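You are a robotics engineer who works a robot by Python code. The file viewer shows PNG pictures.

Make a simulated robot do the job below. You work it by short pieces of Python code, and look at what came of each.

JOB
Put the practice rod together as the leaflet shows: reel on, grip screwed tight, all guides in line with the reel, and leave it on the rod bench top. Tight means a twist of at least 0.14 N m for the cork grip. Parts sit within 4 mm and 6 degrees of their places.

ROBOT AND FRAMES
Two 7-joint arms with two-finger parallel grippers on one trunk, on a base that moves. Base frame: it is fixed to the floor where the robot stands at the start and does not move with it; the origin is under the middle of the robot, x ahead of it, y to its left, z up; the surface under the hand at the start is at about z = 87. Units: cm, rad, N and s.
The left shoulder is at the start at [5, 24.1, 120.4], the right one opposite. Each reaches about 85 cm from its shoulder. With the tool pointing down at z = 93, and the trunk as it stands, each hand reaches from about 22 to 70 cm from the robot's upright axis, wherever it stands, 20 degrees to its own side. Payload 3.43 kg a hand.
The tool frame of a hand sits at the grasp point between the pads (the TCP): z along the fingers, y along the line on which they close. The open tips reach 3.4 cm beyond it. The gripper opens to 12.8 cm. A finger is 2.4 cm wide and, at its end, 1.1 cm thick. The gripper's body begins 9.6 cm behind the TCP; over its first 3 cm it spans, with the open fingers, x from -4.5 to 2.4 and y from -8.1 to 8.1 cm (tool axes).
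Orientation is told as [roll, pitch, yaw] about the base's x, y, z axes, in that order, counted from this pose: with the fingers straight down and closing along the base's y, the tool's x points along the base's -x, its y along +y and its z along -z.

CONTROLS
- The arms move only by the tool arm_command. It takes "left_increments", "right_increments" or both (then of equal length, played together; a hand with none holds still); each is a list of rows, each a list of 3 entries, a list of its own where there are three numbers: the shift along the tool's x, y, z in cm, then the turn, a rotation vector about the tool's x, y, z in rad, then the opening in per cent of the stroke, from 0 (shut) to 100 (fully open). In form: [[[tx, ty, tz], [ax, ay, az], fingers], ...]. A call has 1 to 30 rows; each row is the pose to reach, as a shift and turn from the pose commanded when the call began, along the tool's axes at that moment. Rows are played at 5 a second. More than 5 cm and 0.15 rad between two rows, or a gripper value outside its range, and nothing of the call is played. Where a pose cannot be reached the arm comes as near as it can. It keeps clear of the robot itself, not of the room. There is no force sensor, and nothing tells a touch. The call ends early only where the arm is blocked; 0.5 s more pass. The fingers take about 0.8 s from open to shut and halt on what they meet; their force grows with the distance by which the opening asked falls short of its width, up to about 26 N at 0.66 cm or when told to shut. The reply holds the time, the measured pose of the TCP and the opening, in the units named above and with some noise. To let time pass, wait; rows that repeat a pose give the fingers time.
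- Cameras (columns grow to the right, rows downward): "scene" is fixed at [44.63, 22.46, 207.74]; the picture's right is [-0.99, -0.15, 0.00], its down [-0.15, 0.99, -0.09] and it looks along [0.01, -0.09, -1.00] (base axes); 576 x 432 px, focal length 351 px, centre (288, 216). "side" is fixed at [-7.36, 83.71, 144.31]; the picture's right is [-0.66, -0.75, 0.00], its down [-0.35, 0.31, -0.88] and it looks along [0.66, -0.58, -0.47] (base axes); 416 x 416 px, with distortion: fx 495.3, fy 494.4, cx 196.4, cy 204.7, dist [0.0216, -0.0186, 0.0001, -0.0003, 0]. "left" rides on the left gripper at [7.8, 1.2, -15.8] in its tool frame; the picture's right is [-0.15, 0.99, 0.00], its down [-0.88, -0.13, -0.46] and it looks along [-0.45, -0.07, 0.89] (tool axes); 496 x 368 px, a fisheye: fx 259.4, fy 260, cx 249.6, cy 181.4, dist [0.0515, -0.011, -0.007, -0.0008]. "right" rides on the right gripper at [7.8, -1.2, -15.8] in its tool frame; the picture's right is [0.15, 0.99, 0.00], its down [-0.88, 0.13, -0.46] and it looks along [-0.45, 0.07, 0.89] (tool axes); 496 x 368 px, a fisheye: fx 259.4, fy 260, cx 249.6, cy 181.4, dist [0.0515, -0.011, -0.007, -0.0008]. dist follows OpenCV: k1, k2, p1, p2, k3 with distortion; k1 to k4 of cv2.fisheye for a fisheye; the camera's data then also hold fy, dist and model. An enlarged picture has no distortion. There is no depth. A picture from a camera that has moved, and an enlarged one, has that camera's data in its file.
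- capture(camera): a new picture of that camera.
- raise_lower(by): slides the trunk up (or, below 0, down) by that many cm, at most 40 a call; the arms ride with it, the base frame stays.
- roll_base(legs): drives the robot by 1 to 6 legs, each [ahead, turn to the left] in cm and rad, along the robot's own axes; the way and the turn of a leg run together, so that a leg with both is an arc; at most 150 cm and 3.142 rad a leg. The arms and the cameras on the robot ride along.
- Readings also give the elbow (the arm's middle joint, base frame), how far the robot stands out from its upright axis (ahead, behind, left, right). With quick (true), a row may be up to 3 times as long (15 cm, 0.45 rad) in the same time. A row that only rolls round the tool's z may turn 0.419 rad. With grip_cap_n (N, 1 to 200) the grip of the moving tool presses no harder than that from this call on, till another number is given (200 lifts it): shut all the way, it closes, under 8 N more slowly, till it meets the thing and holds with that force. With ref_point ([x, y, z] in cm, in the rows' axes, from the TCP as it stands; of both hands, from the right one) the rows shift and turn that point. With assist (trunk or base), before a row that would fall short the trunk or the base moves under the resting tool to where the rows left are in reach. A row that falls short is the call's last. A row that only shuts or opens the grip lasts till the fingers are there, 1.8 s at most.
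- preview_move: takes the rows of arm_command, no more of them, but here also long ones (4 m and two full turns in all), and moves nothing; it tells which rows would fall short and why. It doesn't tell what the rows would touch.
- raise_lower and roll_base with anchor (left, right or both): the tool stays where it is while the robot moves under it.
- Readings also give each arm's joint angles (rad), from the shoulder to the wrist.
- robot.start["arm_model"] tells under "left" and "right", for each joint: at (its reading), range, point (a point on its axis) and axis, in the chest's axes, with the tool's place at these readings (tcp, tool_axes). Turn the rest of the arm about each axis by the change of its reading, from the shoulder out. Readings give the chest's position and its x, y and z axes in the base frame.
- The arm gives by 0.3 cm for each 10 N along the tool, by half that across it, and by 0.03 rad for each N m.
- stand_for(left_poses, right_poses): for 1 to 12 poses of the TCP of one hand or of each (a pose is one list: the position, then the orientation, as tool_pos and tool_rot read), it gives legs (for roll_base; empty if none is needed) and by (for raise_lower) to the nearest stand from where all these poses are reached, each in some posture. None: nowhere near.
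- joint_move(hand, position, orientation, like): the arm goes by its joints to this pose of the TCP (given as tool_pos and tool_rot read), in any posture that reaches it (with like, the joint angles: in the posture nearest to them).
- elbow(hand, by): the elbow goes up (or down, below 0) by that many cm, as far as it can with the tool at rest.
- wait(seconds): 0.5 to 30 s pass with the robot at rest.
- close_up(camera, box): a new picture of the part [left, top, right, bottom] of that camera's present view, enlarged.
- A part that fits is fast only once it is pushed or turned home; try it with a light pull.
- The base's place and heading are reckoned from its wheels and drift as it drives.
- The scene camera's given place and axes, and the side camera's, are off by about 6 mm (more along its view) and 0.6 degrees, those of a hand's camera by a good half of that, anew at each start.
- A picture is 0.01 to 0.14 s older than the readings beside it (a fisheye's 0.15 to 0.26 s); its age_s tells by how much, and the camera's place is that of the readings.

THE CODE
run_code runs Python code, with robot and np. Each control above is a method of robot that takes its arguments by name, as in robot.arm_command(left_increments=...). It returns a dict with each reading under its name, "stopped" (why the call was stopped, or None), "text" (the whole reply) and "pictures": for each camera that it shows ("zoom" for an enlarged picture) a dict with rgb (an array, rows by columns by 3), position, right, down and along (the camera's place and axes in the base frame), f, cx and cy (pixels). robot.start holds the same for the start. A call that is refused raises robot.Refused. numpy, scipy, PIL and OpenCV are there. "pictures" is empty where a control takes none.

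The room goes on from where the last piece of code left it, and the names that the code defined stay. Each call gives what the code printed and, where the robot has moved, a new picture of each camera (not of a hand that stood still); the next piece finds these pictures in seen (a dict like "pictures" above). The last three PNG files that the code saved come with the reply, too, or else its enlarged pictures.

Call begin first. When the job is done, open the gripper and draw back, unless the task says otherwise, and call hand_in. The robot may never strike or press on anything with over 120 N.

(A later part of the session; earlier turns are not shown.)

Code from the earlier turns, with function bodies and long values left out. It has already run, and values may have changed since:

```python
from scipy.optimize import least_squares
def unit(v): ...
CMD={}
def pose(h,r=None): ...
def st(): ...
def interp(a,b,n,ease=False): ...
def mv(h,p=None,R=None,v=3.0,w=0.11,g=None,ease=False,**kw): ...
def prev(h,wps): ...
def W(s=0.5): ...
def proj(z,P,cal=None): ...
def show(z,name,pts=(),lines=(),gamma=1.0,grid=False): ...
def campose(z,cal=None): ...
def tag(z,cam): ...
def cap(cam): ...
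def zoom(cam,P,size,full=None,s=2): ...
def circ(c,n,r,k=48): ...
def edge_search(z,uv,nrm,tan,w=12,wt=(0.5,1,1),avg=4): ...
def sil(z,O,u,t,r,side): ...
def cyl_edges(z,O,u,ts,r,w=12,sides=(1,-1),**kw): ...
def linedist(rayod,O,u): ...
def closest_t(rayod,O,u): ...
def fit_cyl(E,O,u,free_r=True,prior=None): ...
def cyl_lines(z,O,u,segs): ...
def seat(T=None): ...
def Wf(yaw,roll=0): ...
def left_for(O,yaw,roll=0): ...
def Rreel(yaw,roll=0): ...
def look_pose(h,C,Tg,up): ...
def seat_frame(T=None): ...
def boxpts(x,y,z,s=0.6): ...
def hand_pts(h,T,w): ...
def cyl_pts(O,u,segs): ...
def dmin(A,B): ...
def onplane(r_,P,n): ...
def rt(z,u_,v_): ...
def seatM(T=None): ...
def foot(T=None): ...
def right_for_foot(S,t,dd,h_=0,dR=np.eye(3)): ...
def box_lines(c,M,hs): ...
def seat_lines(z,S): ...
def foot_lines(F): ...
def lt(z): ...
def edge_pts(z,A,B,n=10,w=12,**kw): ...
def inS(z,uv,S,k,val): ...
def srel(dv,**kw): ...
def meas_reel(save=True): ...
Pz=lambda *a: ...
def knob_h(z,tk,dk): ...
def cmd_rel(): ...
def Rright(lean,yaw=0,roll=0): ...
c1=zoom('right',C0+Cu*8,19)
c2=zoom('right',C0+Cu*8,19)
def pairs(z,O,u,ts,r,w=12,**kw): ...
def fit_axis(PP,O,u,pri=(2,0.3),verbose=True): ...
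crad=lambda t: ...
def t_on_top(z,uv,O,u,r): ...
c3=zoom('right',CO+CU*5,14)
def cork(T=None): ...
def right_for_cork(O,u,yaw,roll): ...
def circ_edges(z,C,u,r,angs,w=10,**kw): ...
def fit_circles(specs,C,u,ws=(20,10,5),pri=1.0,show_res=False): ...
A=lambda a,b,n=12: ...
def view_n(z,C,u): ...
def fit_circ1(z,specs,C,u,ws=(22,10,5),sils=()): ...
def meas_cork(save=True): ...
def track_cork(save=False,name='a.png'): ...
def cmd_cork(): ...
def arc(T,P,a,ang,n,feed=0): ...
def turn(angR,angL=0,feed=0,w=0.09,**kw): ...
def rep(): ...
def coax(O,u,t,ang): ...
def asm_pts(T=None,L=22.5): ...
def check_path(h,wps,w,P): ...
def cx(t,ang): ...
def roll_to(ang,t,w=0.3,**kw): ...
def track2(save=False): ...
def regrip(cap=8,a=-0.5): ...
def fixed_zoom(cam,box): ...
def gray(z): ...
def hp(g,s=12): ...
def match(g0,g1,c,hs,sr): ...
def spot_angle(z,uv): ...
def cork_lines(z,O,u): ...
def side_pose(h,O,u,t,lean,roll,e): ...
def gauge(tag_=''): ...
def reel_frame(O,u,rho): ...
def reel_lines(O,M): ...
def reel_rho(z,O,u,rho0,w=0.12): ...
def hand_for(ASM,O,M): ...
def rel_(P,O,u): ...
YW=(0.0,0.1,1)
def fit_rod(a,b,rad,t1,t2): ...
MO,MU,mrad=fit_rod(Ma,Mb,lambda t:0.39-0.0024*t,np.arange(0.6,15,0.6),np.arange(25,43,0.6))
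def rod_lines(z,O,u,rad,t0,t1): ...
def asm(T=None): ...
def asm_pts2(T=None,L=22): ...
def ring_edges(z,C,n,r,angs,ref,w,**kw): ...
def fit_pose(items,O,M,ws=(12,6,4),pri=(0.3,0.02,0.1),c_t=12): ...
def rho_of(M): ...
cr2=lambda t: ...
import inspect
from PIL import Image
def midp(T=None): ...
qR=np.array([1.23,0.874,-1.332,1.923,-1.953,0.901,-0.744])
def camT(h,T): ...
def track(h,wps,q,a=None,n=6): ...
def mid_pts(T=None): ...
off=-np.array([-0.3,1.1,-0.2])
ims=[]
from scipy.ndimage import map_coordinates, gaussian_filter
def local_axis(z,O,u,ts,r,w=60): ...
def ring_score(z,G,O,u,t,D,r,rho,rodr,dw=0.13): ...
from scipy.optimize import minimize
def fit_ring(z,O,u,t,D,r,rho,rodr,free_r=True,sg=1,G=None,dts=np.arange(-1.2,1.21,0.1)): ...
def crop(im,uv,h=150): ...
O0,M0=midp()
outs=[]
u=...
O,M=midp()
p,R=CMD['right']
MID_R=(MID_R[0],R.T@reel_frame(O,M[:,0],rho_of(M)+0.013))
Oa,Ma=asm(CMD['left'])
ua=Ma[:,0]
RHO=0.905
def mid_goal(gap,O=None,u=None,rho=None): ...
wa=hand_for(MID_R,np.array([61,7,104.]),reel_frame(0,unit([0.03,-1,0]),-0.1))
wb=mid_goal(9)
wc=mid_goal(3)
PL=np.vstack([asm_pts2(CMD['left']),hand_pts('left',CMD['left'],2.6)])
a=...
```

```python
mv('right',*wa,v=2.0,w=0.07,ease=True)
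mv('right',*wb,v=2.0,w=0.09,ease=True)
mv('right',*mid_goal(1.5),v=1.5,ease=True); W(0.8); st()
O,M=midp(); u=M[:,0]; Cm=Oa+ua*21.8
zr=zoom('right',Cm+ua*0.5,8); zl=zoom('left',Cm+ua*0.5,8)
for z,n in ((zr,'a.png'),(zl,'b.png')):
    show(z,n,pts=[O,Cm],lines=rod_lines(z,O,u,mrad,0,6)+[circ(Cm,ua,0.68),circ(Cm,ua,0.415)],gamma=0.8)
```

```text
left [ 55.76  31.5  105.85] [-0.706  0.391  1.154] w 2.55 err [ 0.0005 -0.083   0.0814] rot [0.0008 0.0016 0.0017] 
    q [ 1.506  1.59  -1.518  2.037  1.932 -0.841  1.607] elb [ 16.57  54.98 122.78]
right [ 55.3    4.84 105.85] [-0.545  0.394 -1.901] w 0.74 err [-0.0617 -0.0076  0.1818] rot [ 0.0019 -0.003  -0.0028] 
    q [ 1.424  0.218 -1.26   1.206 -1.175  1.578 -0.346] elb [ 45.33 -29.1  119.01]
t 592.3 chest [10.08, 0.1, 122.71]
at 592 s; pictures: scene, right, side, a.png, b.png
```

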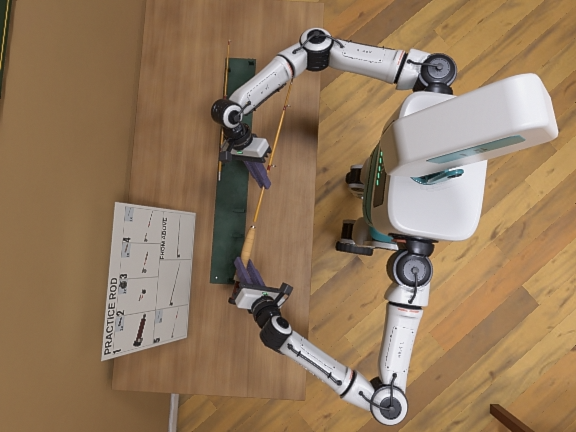

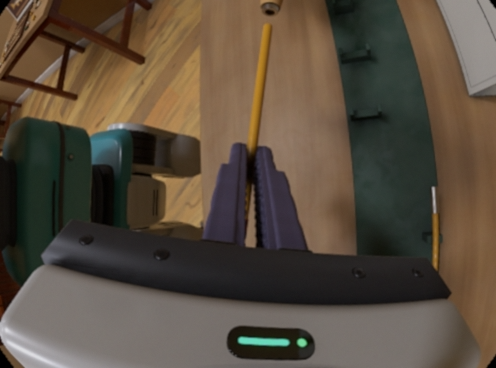

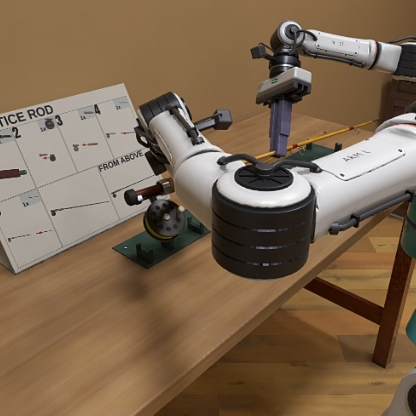

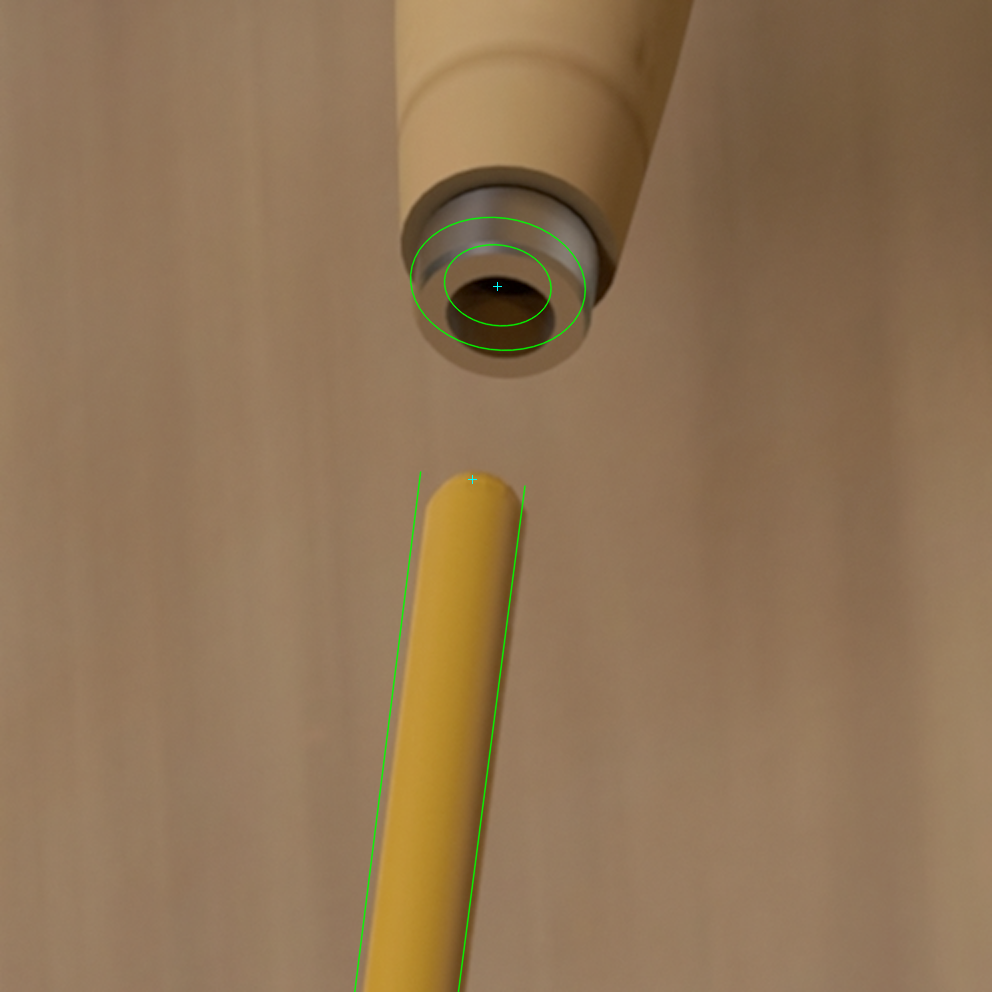

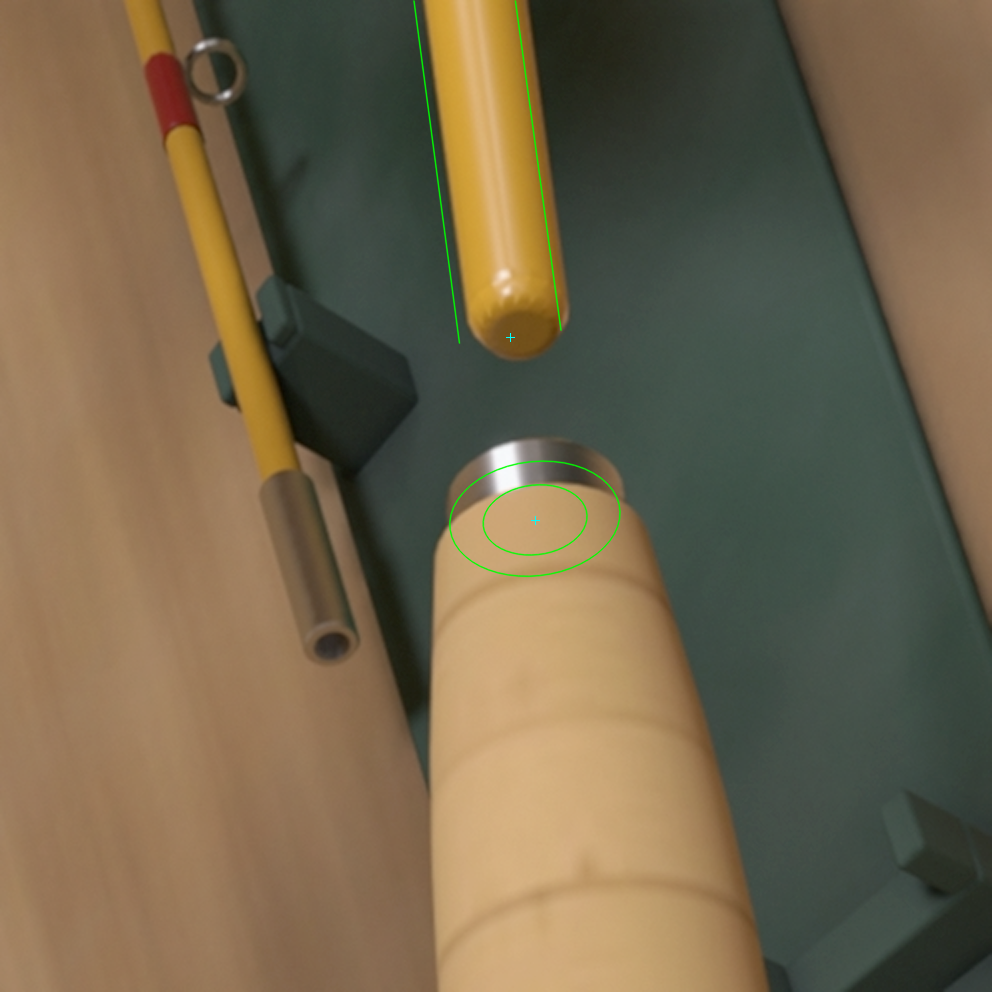

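```python
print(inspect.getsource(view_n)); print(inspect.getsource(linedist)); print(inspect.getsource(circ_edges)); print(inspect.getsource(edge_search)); print(YW)
def side_fit(z,O,u,ts,r,tref,w=25,**kw):
    "sideways offset (along view_n) at tref and slope of a round body's mid line in this picture"
    n=view_n(z,O+u*tref,u); o,_=campose(z); O2,u2=O,u
    for w_ in (w,10,6):
        PP=pairs(z,O2,u2,ts,r,w_,**kw); T_=[];S=[];Wd=[]
        for a,b,t,_ in PP:
            m=np.cross(n,u); xs=[]
            for r_ in (a,b):
                P=onplane(r_,O,m); xs.append(((P-O)@u,(P-O)@n))
            T_.append((xs[0][0]+xs[1][0])/2); S.append((xs[0][1]+xs[1][1])/2); Wd.append(abs(xs[0][1]-xs[1][1])/2)
        T_=np.array(T_);S=np.array(S)
        s=least_squares(lambda x:(x[0]+x[1]*(T_-tref)-S)/0.01,[np.median(S),0],loss='cauchy'); x=s.x
        O2=O+n*(x[0]-x[1]*tref); u2=unit(u+n*x[1])
    return dict(n=n,s=x[0],k=x[1],N=len(S),res=0.01*np.median(abs(s.fun)),O=O2,u=u2,r=np.median(Wd))
def pf(d,name): print(name,'s %.3f k %.4f N %d res %.4f r %.3f'%(d['s'],d['k'],d['N'],d['res'],d['r']),np.round(d['n'],2))
mr=lambda t:mrad[0]+mrad[1]*t
fl=cap('left'); zl2=zoom('left',Cm+ua*4,9); zl3=zoom('left',Cm-ua*4,9); zr2=zoom('right',O+u*5,12)
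a1=side_fit(zr,O,u,np.arange(0.7,4,0.15),mr,0,wt=YW); pf(a1,'R rod')
a2=side_fit(zr2,O,u,np.arange(0.7,9.5,0.2),mr,0,wt=YW); pf(a2,'R rod long')
b1=side_fit(zl,O,u,np.arange(0.7,4,0.15),mr,0,wt=YW); pf(b1,'L rod')
b2=side_fit(zl2,O,u,np.arange(0.7,9.5,0.2),mr,0,wt=YW); pf(b2,'L rod long')
c1=side_fit(zr,Oa,ua,np.arange(18,21.2,0.15),crad,21.8); pf(c1,'R cork')
c2=side_fit(zl,Oa,ua,np.arange(17,21.2,0.15),crad,21.8); pf(c2,'L cork')
c3=side_fit(zl3,Oa,ua,np.arange(14,21.2,0.2),crad,21.8); pf(c3,'L cork long')
show(zl2,'a.png',lines=rod_lines(zl2,b2['O'],b2['u'],mrad,0,10))
```

```text
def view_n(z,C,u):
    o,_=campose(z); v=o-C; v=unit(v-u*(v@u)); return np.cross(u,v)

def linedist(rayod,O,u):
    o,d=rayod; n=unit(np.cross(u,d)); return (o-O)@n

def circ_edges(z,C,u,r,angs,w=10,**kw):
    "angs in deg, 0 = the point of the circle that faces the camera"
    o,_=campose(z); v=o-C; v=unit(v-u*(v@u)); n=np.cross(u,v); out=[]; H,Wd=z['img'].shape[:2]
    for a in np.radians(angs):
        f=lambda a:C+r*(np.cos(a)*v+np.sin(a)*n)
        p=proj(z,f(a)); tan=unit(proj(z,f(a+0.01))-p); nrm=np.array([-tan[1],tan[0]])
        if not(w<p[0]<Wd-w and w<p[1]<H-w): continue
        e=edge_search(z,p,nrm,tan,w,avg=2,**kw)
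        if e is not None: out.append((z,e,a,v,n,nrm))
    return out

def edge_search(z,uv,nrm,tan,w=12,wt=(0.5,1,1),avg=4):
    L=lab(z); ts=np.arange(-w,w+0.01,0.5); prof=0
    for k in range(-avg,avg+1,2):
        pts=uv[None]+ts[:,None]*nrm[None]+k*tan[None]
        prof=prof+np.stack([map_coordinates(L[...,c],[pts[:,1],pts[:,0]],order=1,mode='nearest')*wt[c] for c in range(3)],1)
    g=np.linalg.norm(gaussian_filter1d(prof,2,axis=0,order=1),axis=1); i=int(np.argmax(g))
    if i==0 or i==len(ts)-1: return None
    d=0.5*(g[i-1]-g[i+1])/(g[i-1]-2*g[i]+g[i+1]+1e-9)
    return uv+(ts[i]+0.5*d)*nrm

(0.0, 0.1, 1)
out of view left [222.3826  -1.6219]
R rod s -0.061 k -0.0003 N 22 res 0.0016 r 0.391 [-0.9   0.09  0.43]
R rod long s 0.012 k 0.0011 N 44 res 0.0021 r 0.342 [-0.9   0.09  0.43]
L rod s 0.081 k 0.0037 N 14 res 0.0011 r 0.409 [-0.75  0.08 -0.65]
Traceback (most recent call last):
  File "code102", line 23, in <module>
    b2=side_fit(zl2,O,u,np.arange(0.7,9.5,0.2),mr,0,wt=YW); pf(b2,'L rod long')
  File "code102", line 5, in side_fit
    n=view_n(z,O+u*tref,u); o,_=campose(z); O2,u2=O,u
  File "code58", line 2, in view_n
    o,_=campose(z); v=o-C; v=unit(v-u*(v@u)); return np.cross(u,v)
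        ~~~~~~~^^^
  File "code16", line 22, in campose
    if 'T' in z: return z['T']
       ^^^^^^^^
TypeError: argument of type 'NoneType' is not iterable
at 592 s; pictures: 1185_zoom.png, 1187_zoom.png
```

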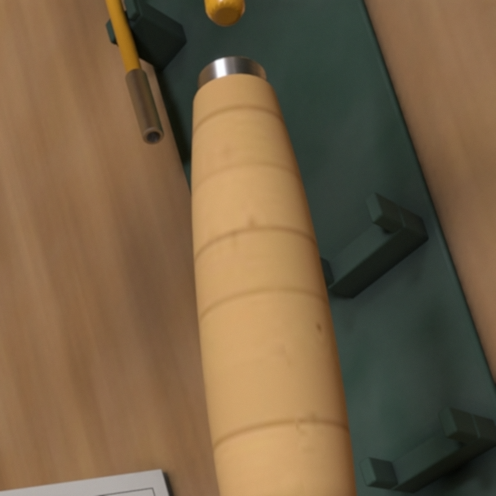

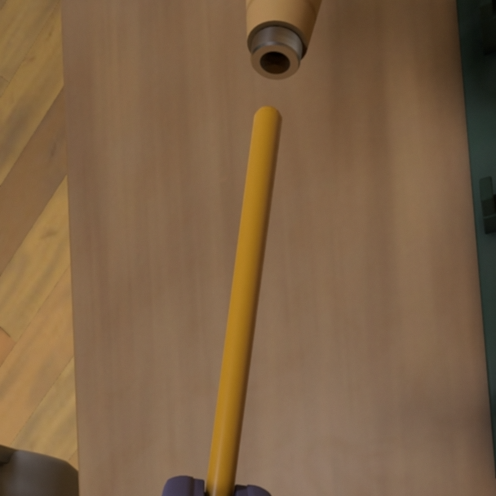

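```python
c1=side_fit(zr,Oa,ua,np.arange(18,21.2,0.15),crad,21.8); pf(c1,'R cork')
c2=side_fit(zl,Oa,ua,np.arange(17,21.2,0.15),crad,21.8); pf(c2,'L cork')
c3=side_fit(zl3,Oa,ua,np.arange(14,21.2,0.2),crad,21.8); pf(c3,'L cork long')
Cr,nr,e=fit_circ1(zr,[(0,0.415,np.arange(0,360,12))],Cm+ua*0.35,ua,ws=(12,8,5)); print('R hole',(Cr-Cm)@nr,(Cr-Cm)@ua,e)
Cl,nl,e=fit_circ1(zl,[(0,0.70,np.arange(-80,81,8))],Cm+ua*0.25,ua,ws=(12,8,5)); print('L collar',(Cl-Cm)@nl,(Cl-Cm)@ua,e)
i1=show(zr,None,lines=[circ(Cr,ua,0.415),circ(Cr,ua,0.70)]+rod_lines(zr,a1['O'],a1['u'],mrad,-1,4),gamma=0.8)
i2=show(zl,None,lines=[circ(Cl,ua,0.70)]+rod_lines(zl,b1['O'],b1['u'],mrad,-1,4),gamma=0.8)
Image.fromarray(np.hstack([crop(i1,(490,400),250),crop(i2,(520,400),250)])).save('a.png')
# scene view of the whole line
zs=zoom('scene',O+u*3+off,30); show(zs,'b.png')
```

```text
R cork s -0.098 k -0.0807 N 10 res 0.0080 r 0.828 [-0.9   0.09  0.43]
L cork s 0.010 k 0.0023 N 20 res 0.0087 r 0.824 [-0.75  0.08 -0.65]
L cork long s 0.011 k -0.0025 N 36 res 0.0157 r 0.854 [-0.75  0.08 -0.65]
R hole 0.06418787179462768 0.3893432315478793 1.3593526202047446
L collar 0.023129802554249807 0.16136580496648265 0.2988984763112555
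at 592 s; pictures: a.png, b.png
```

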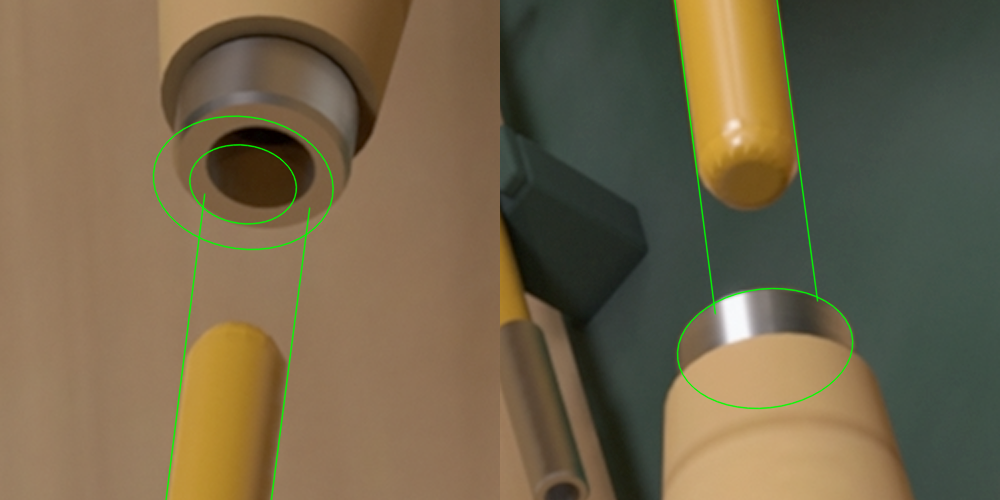

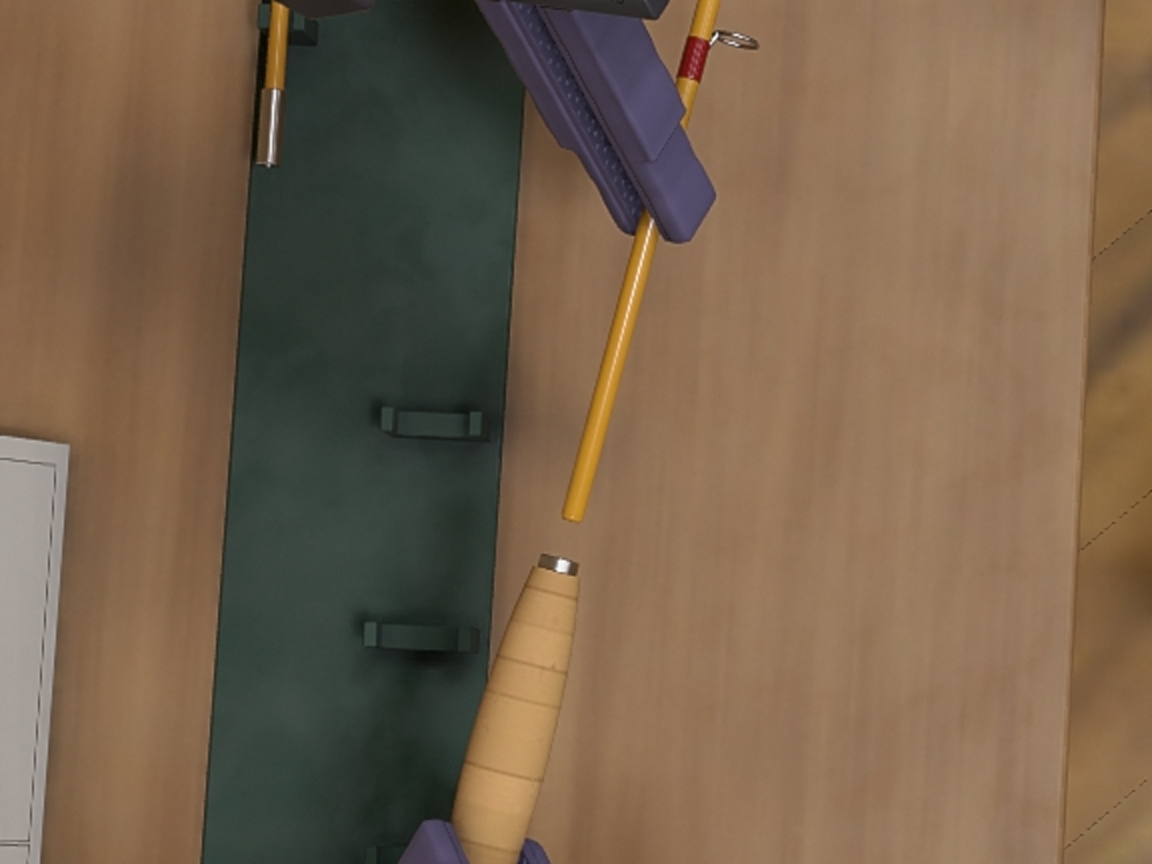

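```python
def solve2(n1,s1,n2,s2,u): return np.linalg.solve(np.array([n1,n2,u]),[s1,s2,0])
dcor=solve2(nl,-0.053,nr,0.0,ua); print(dcor)
mv('right',*mid_goal(0.5,O=Oa+dcor),v=0.4,ease=True); W(0.8)
def look_joint(name='a.png',sz=5):
    O,M=midp(); u=M[:,0]
    zr=zoom('right',Cm+ua*0.3,sz); zl=zoom('left',Cm+ua*0.3,sz)
    a=side_fit(zr,O,u,(Cm-O)@u+np.arange(1.0,3.5,0.1),mr,(Cm-O)@u,w=30,wt=YW); b=side_fit(zl,O,u,(Cm-O)@u+np.arange(1.0,3.5,0.1),mr,(Cm-O)@u,w=30,wt=YW)
    Cl,nl,e=fit_circ1(zl,[(0,0.70,np.arange(-80,81,8))],Cm+ua*0.16,ua,ws=(25,10,5))
    pf(a,'R rod'); pf(b,'L rod'); print('L collar s %.3f t %.3f e %.2f; rod-collar %.3f'%((Cl-Cm)@nl,(Cl-Cm)@ua,e,(b['O']+b['u']*((Cl-b['O'])@b['u'])-Cl)@nl))
    i1=show(zr,None,lines=rod_lines(zr,a['O'],a['u'],mrad,(Cm-O)@u-0.3,(Cm-O)@u+4),gamma=0.8)
    i2=show(zl,None,lines=[circ(Cl,ua,0.70)]+rod_lines(zl,b['O'],b['u'],mrad,(Cm-O)@u-0.3,(Cm-O)@u+4),gamma=0.8)
    Image.fromarray(np.hstack([crop(i1,proj(zr,Cm+ua*0.5),330),crop(i2,proj(zl,Cm+ua*0.5),330)])).save(name)
    return zr,zl
zr,zl=look_joint()
```

```text
[ 0.0246 -0.0025  0.0525]
R rod s -0.022 k 0.0063 N 20 res 0.0060 r 0.413 [-0.9   0.09  0.43]
L rod s 0.144 k 0.0022 N 25 res 0.0009 r 0.402 [-0.75  0.08 -0.66]
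L collar s 0.019 t 0.170 e 0.39; rod-collar 0.072
at 594 s; pictures: scene, right, side, a.png
```

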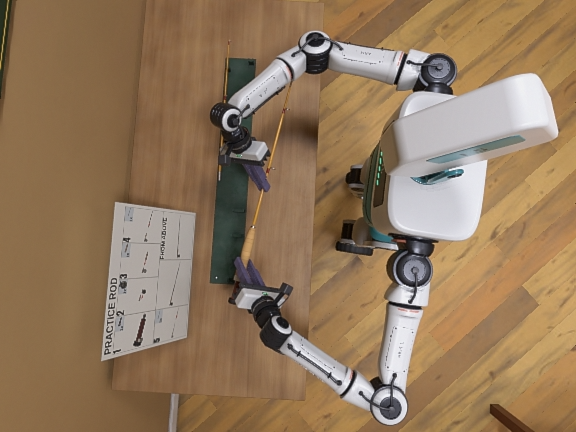

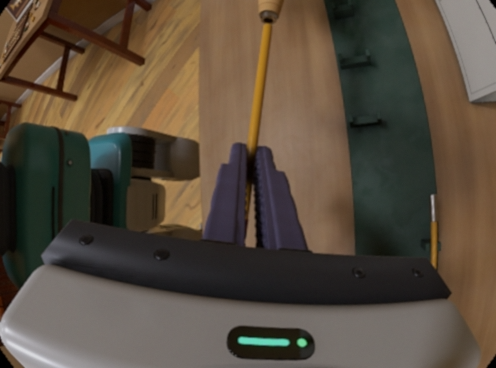

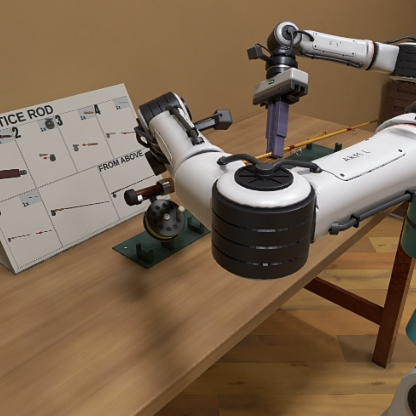

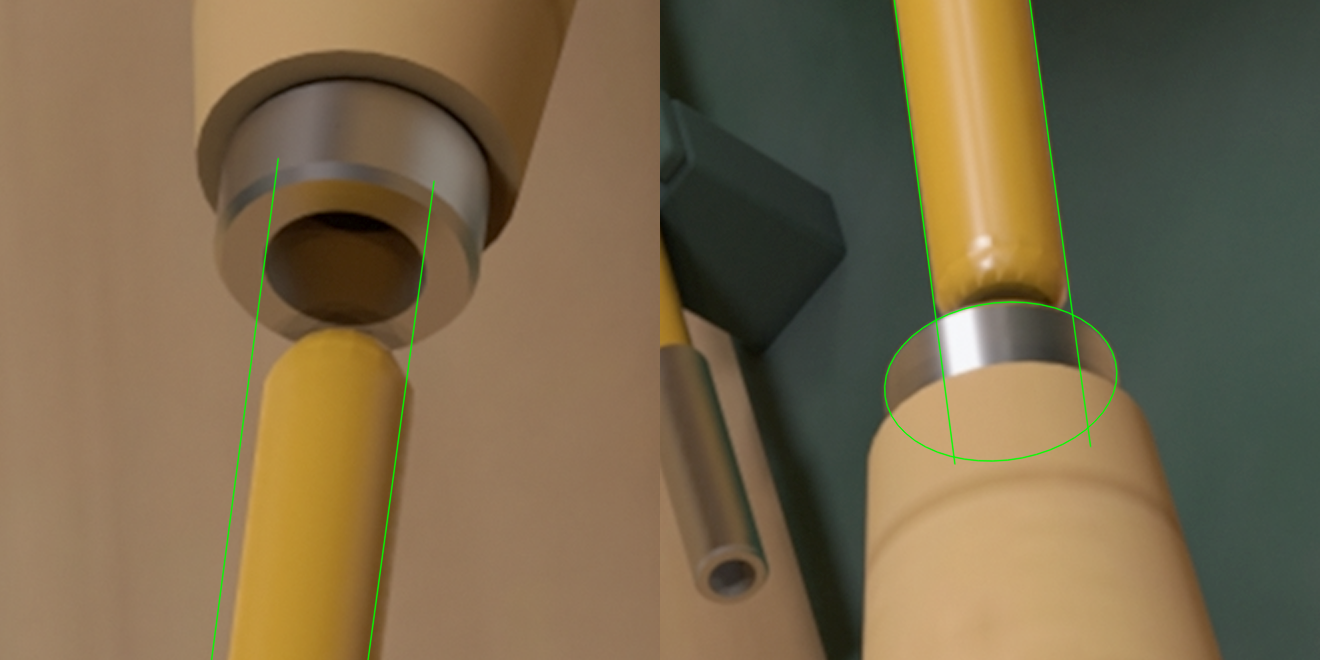

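```python
dcor=dcor+solve2(nl,-0.072,nr,0.045,ua); print(dcor)
mv('right',*mid_goal(0.35,O=Oa+dcor),v=0.1); W(0.8)
zr,zl=look_joint()
```

```text
[ 0.026  -0.0026  0.161 ]
R rod s 0.029 k -0.0499 N 20 res 0.0079 r 0.404 [-0.9   0.09  0.43]
L rod s 0.158 k 0.0021 N 25 res 0.0011 r 0.403 [-0.75  0.08 -0.66]
L collar s 0.018 t 0.165 e 0.58; rod-collar 0.015
at 596 s; pictures: scene, side, a.png
```

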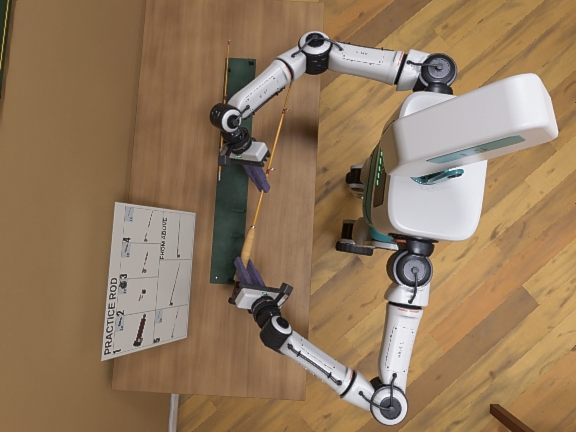

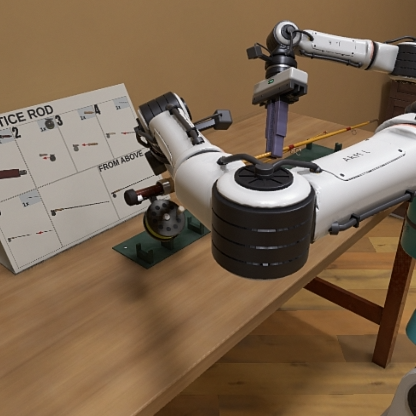

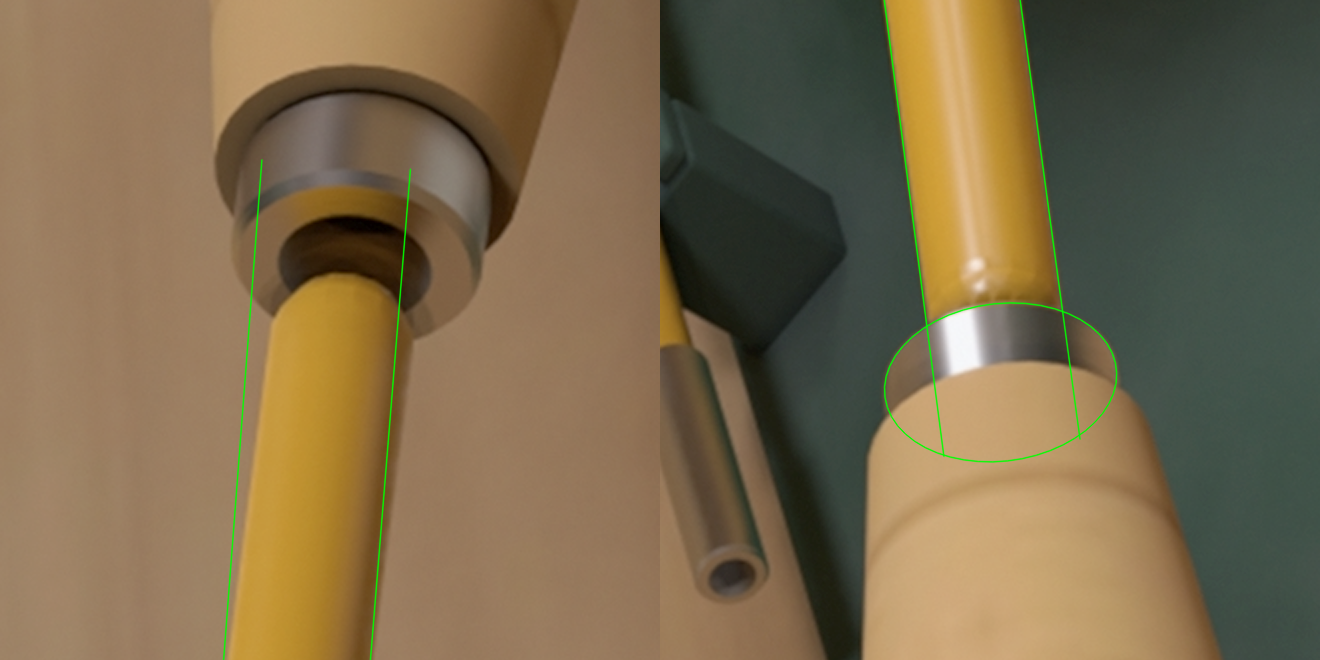

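```python
def feed(gap,v=0.15):
    mv('right',*mid_goal(gap,O=Oa+dcor),v=v,log=False); W(0.6)
def depth(name=None):
    O,M=midp(); u=M[:,0]
    zr=zoom('right',Cm+ua*0.3,5); zl=zoom('left',Cm+ua*0.3,5)
    # collar in the left view (fixed to the left hand) and in the right view (fixed to the rod)
    tc=(Cm+ua*0.27-O)@u
    best=None
    for dt in np.arange(-0.6,0.61,0.15):
        C0=O+u*(tc+dt)-view_n(zr,Cm,u)*0.055
        C,n,e=fit_circ1(zr,[(-0.52,0.70,np.arange(-70,71,10)),(-0.52,0.83,np.arange(-70,71,10))],C0,u,ws=(8,5))
        if best is None or e<best[1]: best=(C,e)
    C=best[0]; pr,_=pose('right'); pl,_=pose('left')
    print('cmd depth %.2f seen depth %.2f (e %.2f) | right lag %.2f left give %.2f'%(tc,(C-O)@u,best[1],(pr-CMD['right'][0])@ua,-(pl-CMD['left'][0])@ua))
    i1=show(zr,None,lines=[circ(C-u*0.52,u,0.70),circ(C-u*0.52,u,0.83)],gamma=0.8); i2=show(zl,None,gamma=0.8)
    im=np.hstack([crop(i1,proj(zr,Cm+ua*0.3),300),crop(i2,proj(zl,Cm+ua*0.3),300)])
    if name: Image.fromarray(im).save(name)
    return im
i0=depth()
feed(-0.3); i1=depth()
feed(-1.0); i2=depth()
Image.fromarray(np.vstack([i0,i1,i2])).resize((900,1350)).save('a.png')
```

```text
cmd depth -0.08 seen depth 0.36 (e 1.18) | right lag -0.02 left give -0.08
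cmd depth 0.57 seen depth 1.00 (e 0.65) | right lag 0.01 left give -0.08
cmd depth 1.27 seen depth 1.70 (e 0.99) | right lag 0.09 left give -0.08
at 600 s; pictures: scene, right, side, a.png
```

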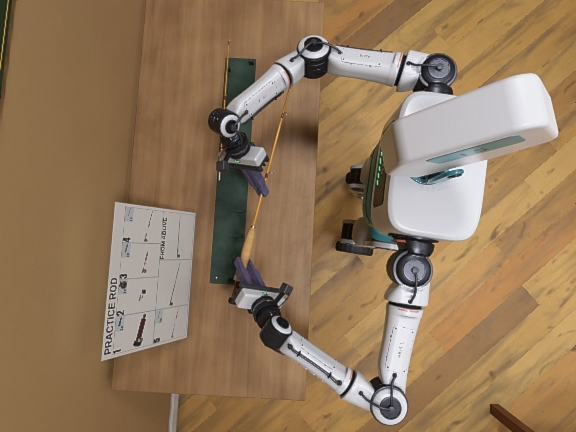

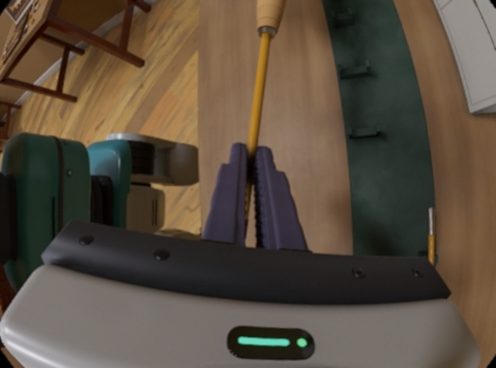

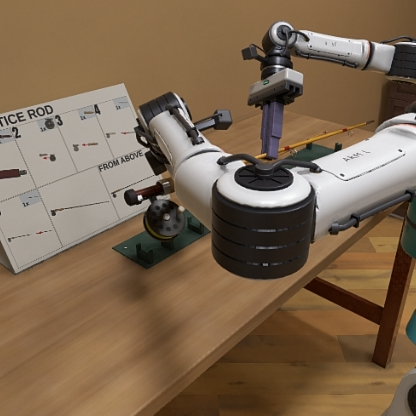

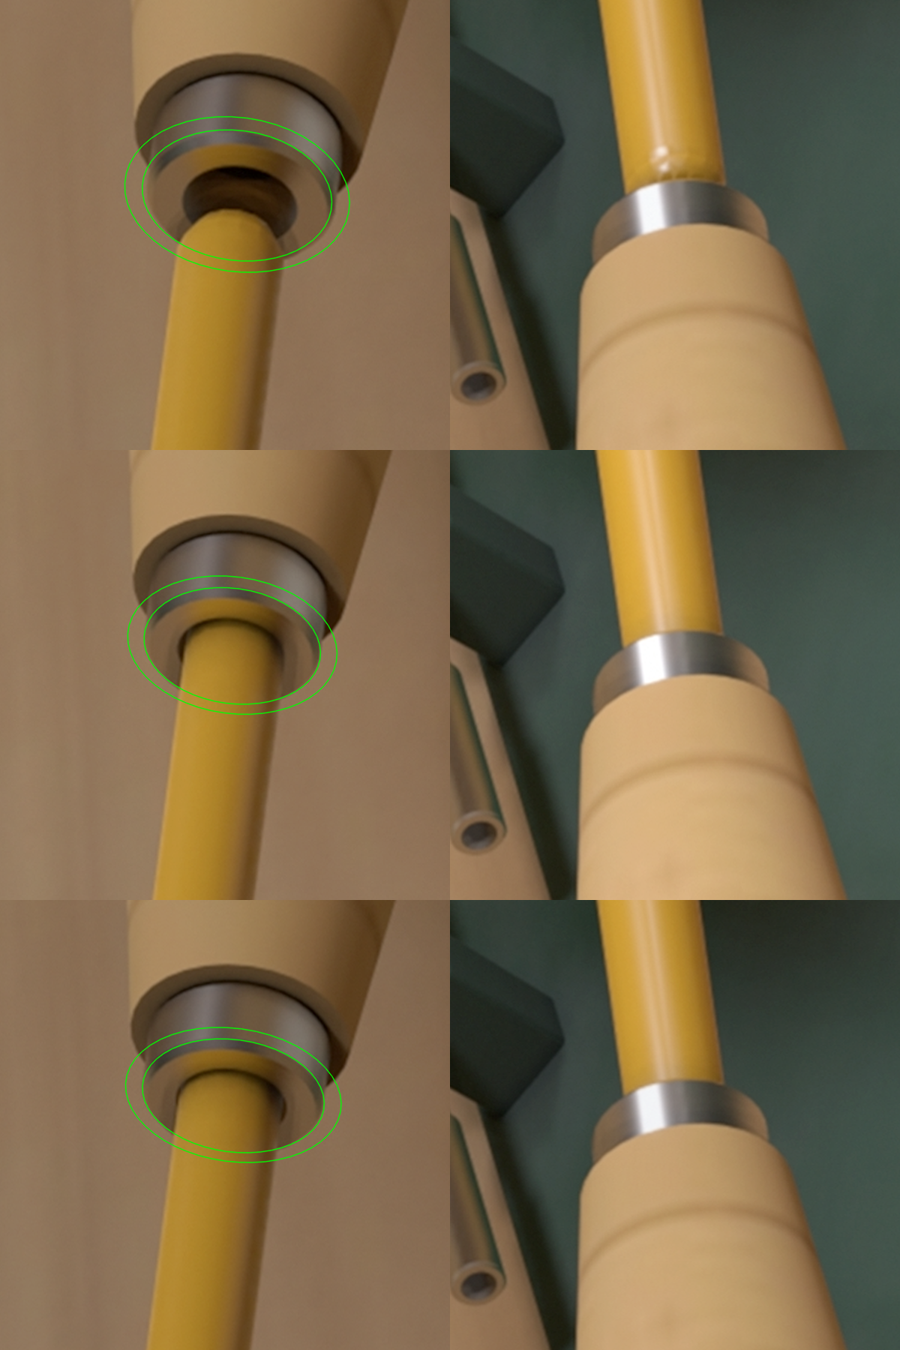

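```python
def dark_t(z,O,u,t0,r,angs=np.arange(-50,51,10),span=0.45,n_off=0):
    o,_=campose(z); v=o-(O+u*t0); v=unit(v-u*(v@u)); n=np.cross(u,v); G=gaussian_filter(z['img'].astype(float).mean(2),1.2)
    ts=t0+np.arange(-span,span,0.005); pr=0
    for a in np.radians(angs):
        uv=proj(z,O+n*n_off+np.outer(ts,u)+r*(np.cos(a)*v+np.sin(a)*n)); pr=pr+map_coordinates(G,[uv[:,1],uv[:,0]],order=1,mode='nearest')
    pr=pr-gaussian_filter(pr,25); return ts[np.argmin(pr)]
def depth(name=None):
    O,M=midp(); u=M[:,0]
    zr=zoom('right',Cm+ua*0.0,5); tc=(Cm+ua*0.27-O)@u
    t=dark_t(zr,O,u,tc-0.6,0.70,n_off=-0.055)+0.5
    pr,_=pose('right'); pl,_=pose('left')
    print('cmd depth %.2f seen depth %.2f diff %.2f| right lag %.2f left give %.2f'%(tc,t,tc-t,(pr-CMD['right'][0])@ua,-(pl-CMD['left'][0])@ua))
    im=crop(show(zr,None,lines=[circ(O+u*(t-0.5)-view_n(zr,Cm,u)*0.055,u,0.70)],gamma=0.8),proj(zr,Cm),200)
    return tc-t,im
d0,im=depth(); ims=[im]; gap=-1.0
for k in range(12):
    gap-=0.4; feed(gap,v=0.2); d,im=depth(); ims.append(im)
    if d-d0>0.15: break
print('gap',gap)
while len(ims)%4: ims.append(ims[0]*0)
Image.fromarray(np.vstack([np.hstack(ims[i:i+4]) for i in range(0,len(ims),4)])).save('a.png')
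```

```text
cmd depth 1.27 seen depth 1.25 diff 0.02| right lag 0.09 left give -0.08
cmd depth 1.67 seen depth 1.72 diff -0.05| right lag -0.14 left give -0.08
cmd depth 2.07 seen depth 2.14 diff -0.07| right lag -0.04 left give -0.08
cmd depth 2.47 seen depth 2.42 diff 0.04| right lag -0.09 left give 0.03
cmd depth 2.87 seen depth 2.81 diff 0.05| right lag 0.08 left give 0.03
cmd depth 3.27 seen depth 3.09 diff 0.18| right lag 0.00 left give 0.05
gap -2.9999999999999996
at 606 s; pictures: scene, right, side, a.png
```

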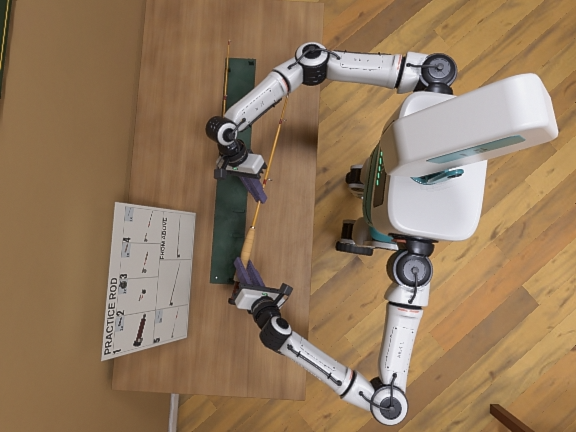

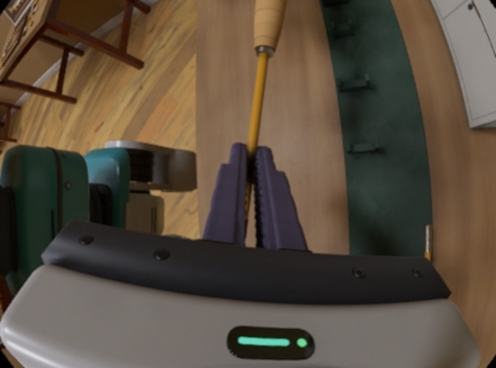

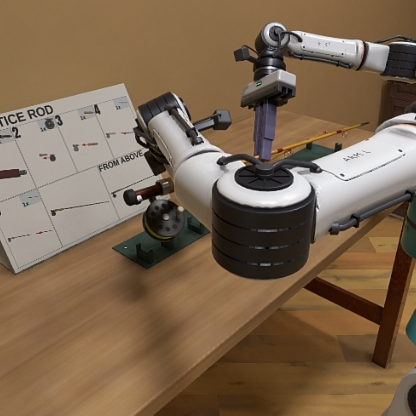

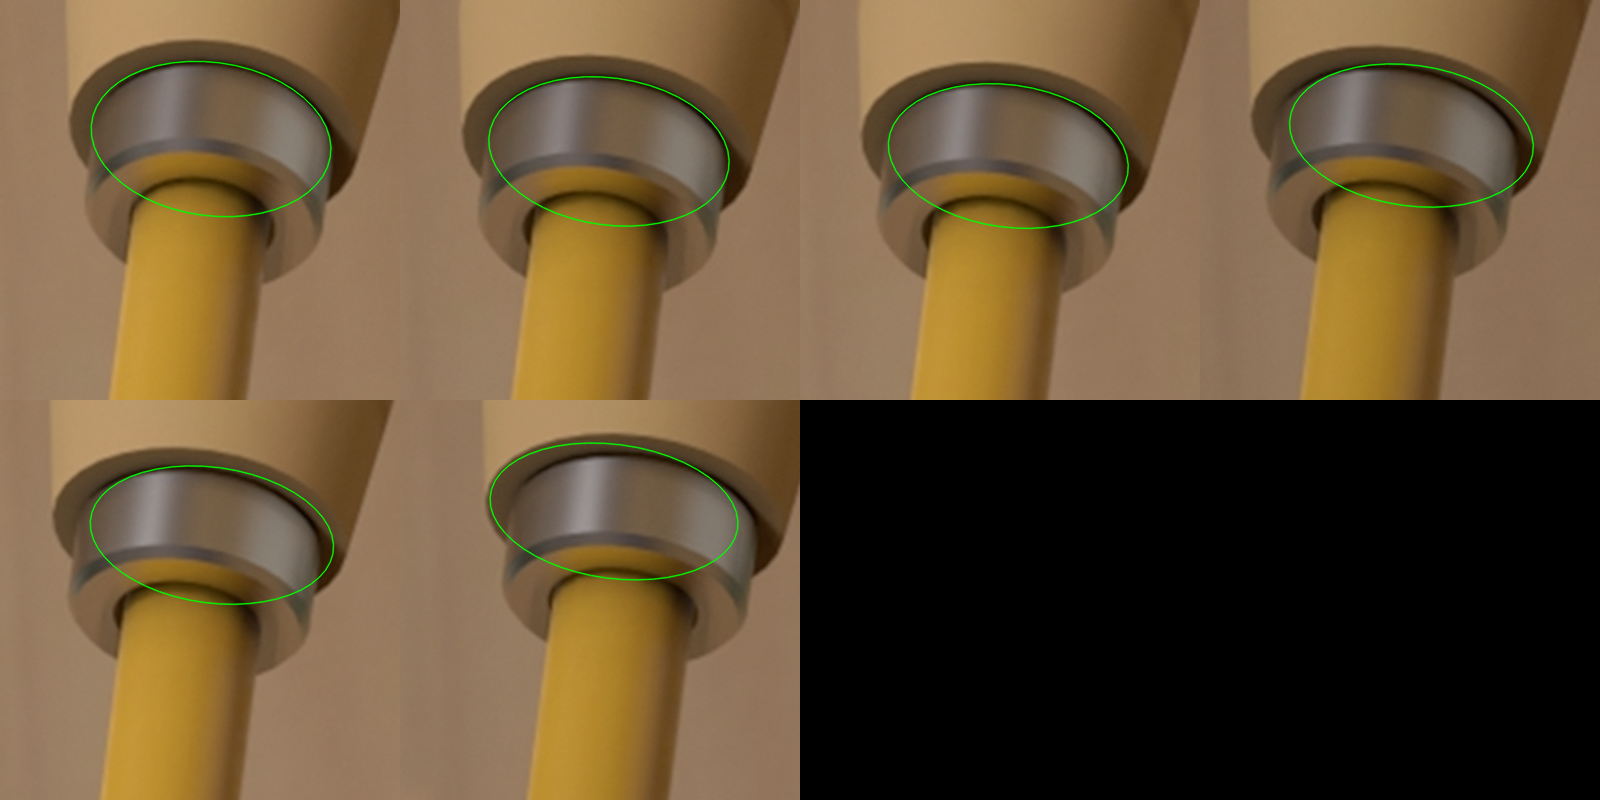

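```python
def zoomT(cam,P,size,T=None):
    "zoom whose camera pose is taken from the commanded hand pose"
    T=T or CMD[cam]; f=cap(cam); f['T']=camT(cam,T)
    o,_=campose(f); uv=proj(f,np.array(P,float)); H,Wd=f['rgb'].shape[:2]
    hs=max(12,0.5*size/np.linalg.norm(np.array(P)-o)*f['f'])
    box=[int(max(0,uv[0]-hs)),int(max(0,uv[1]-hs)),int(min(Wd,uv[0]+hs)),int(min(H,uv[1]+hs))]
    zz=robot.close_up(camera=cam,box=box)['pictures']['zoom']; z=tag(dict(zz),cam)
    return z
z=zoom('right',Cm,5); print(z['T']); print(camT('right',CMD['right'])); print(z.keys())
```

```text
(array([ 63.192 ,   8.5625, 121.7539]), array([[ 0.909 ,  0.0214, -0.4162],
       [ 0.0359, -0.999 ,  0.0271],
       [-0.4152, -0.0396, -0.9088]]))
(array([ 63.1856,   8.5484, 121.7202]), array([[ 0.9074,  0.0238, -0.4195],
       [ 0.0392, -0.9988,  0.0283],
       [-0.4183, -0.0422, -0.9073]]))
dict_keys(['position', 'right', 'down', 'along', 'f', 'cx', 'cy', 'age_s', 'rgb', 'cam', 'poses', 'cmd', 'T', 's', 'img'])
at 606 s; pictures: 1245_zoom.png
```

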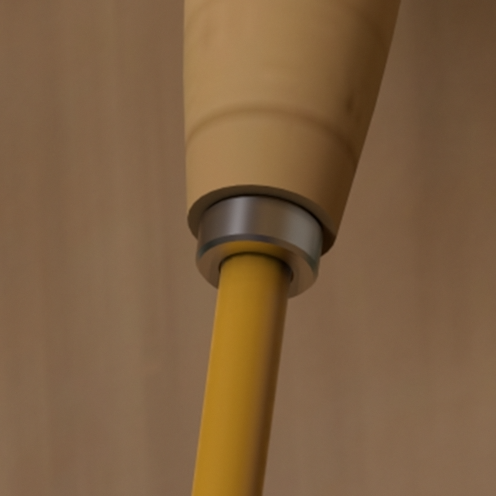

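```python
def depth(t0=None):
    O,M=midp(); u=M[:,0]
    zr=zoom('right',Cm,5); zr['T']=camT('right',CMD['right']); tc=(Cm+ua*0.27-O)@u
    t=dark_t(zr,O,u,(tc-0.1 if t0 is None else t0)-0.5,0.70,n_off=-0.055)+0.5
    pr,_=pose('right'); pl,_=pose('left')
    print('cmd depth %.2f seen depth %.3f diff %.3f| right lag %.2f left give %.2f'%(tc,t,tc-t,(pr-CMD['right'][0])@ua,-(pl-CMD['left'][0])@ua))
    im=crop(show(zr,None,lines=[circ(O+u*(t-0.5)-view_n(zr,Cm,u)*0.055,u,0.70)],gamma=0.8),proj(zr,Cm),200)
    return t,tc-t,im
def grid(ims,name,c=4):
    ims=list(ims)
    while len(ims)%c: ims.append(ims[0]*0)
    Image.fromarray(np.vstack([np.hstack(ims[i:i+c]) for i in range(0,len(ims),c)])).save(name)
t,d0,im=depth(); ims=[im]
for k in range(8):
    gap-=0.2; feed(gap,v=0.1); t,d,im=depth(t+0.1); ims.append(im)
    if d-d0>0.22: break
print('gap',gap); grid(ims,'a.png')
```

```text
cmd depth 3.27 seen depth 3.140 diff 0.130| right lag 0.00 left give 0.05
cmd depth 3.47 seen depth 3.135 diff 0.335| right lag 0.11 left give 0.19
cmd depth 3.67 seen depth 3.150 diff 0.520| right lag 0.19 left give 0.25
gap -3.4
at 609 s; pictures: scene, side, a.png
```

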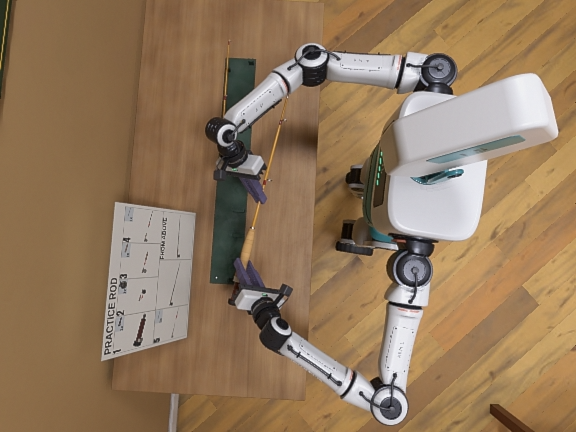

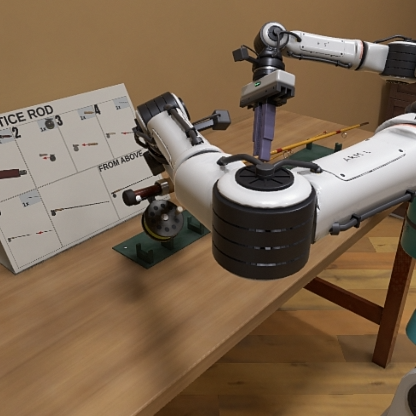

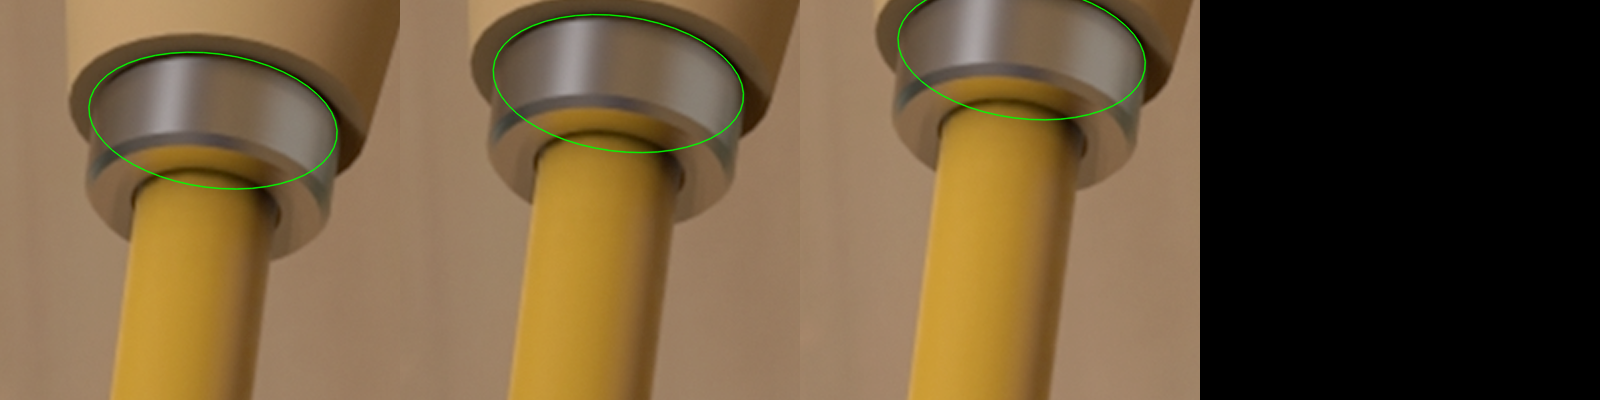

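```python
ims=[]
for g_ in (-2.87,-2.72,-2.57,-2.87):
    feed(g_,v=0.1); t,d,im=depth(3.1); ims.append(im)
gap=-2.87; grid(ims,'a.png')
```

```text
cmd depth 3.14 seen depth 3.180 diff -0.040| right lag -0.03 left give -0.02
cmd depth 2.99 seen depth 3.190 diff -0.200| right lag -0.04 left give -0.17
cmd depth 2.84 seen depth 3.195 diff -0.355| right lag -0.13 left give -0.23
cmd depth 3.14 seen depth 3.195 diff -0.055| right lag -0.04 left give 0.08
at 615 s; pictures: scene, side, a.png
```

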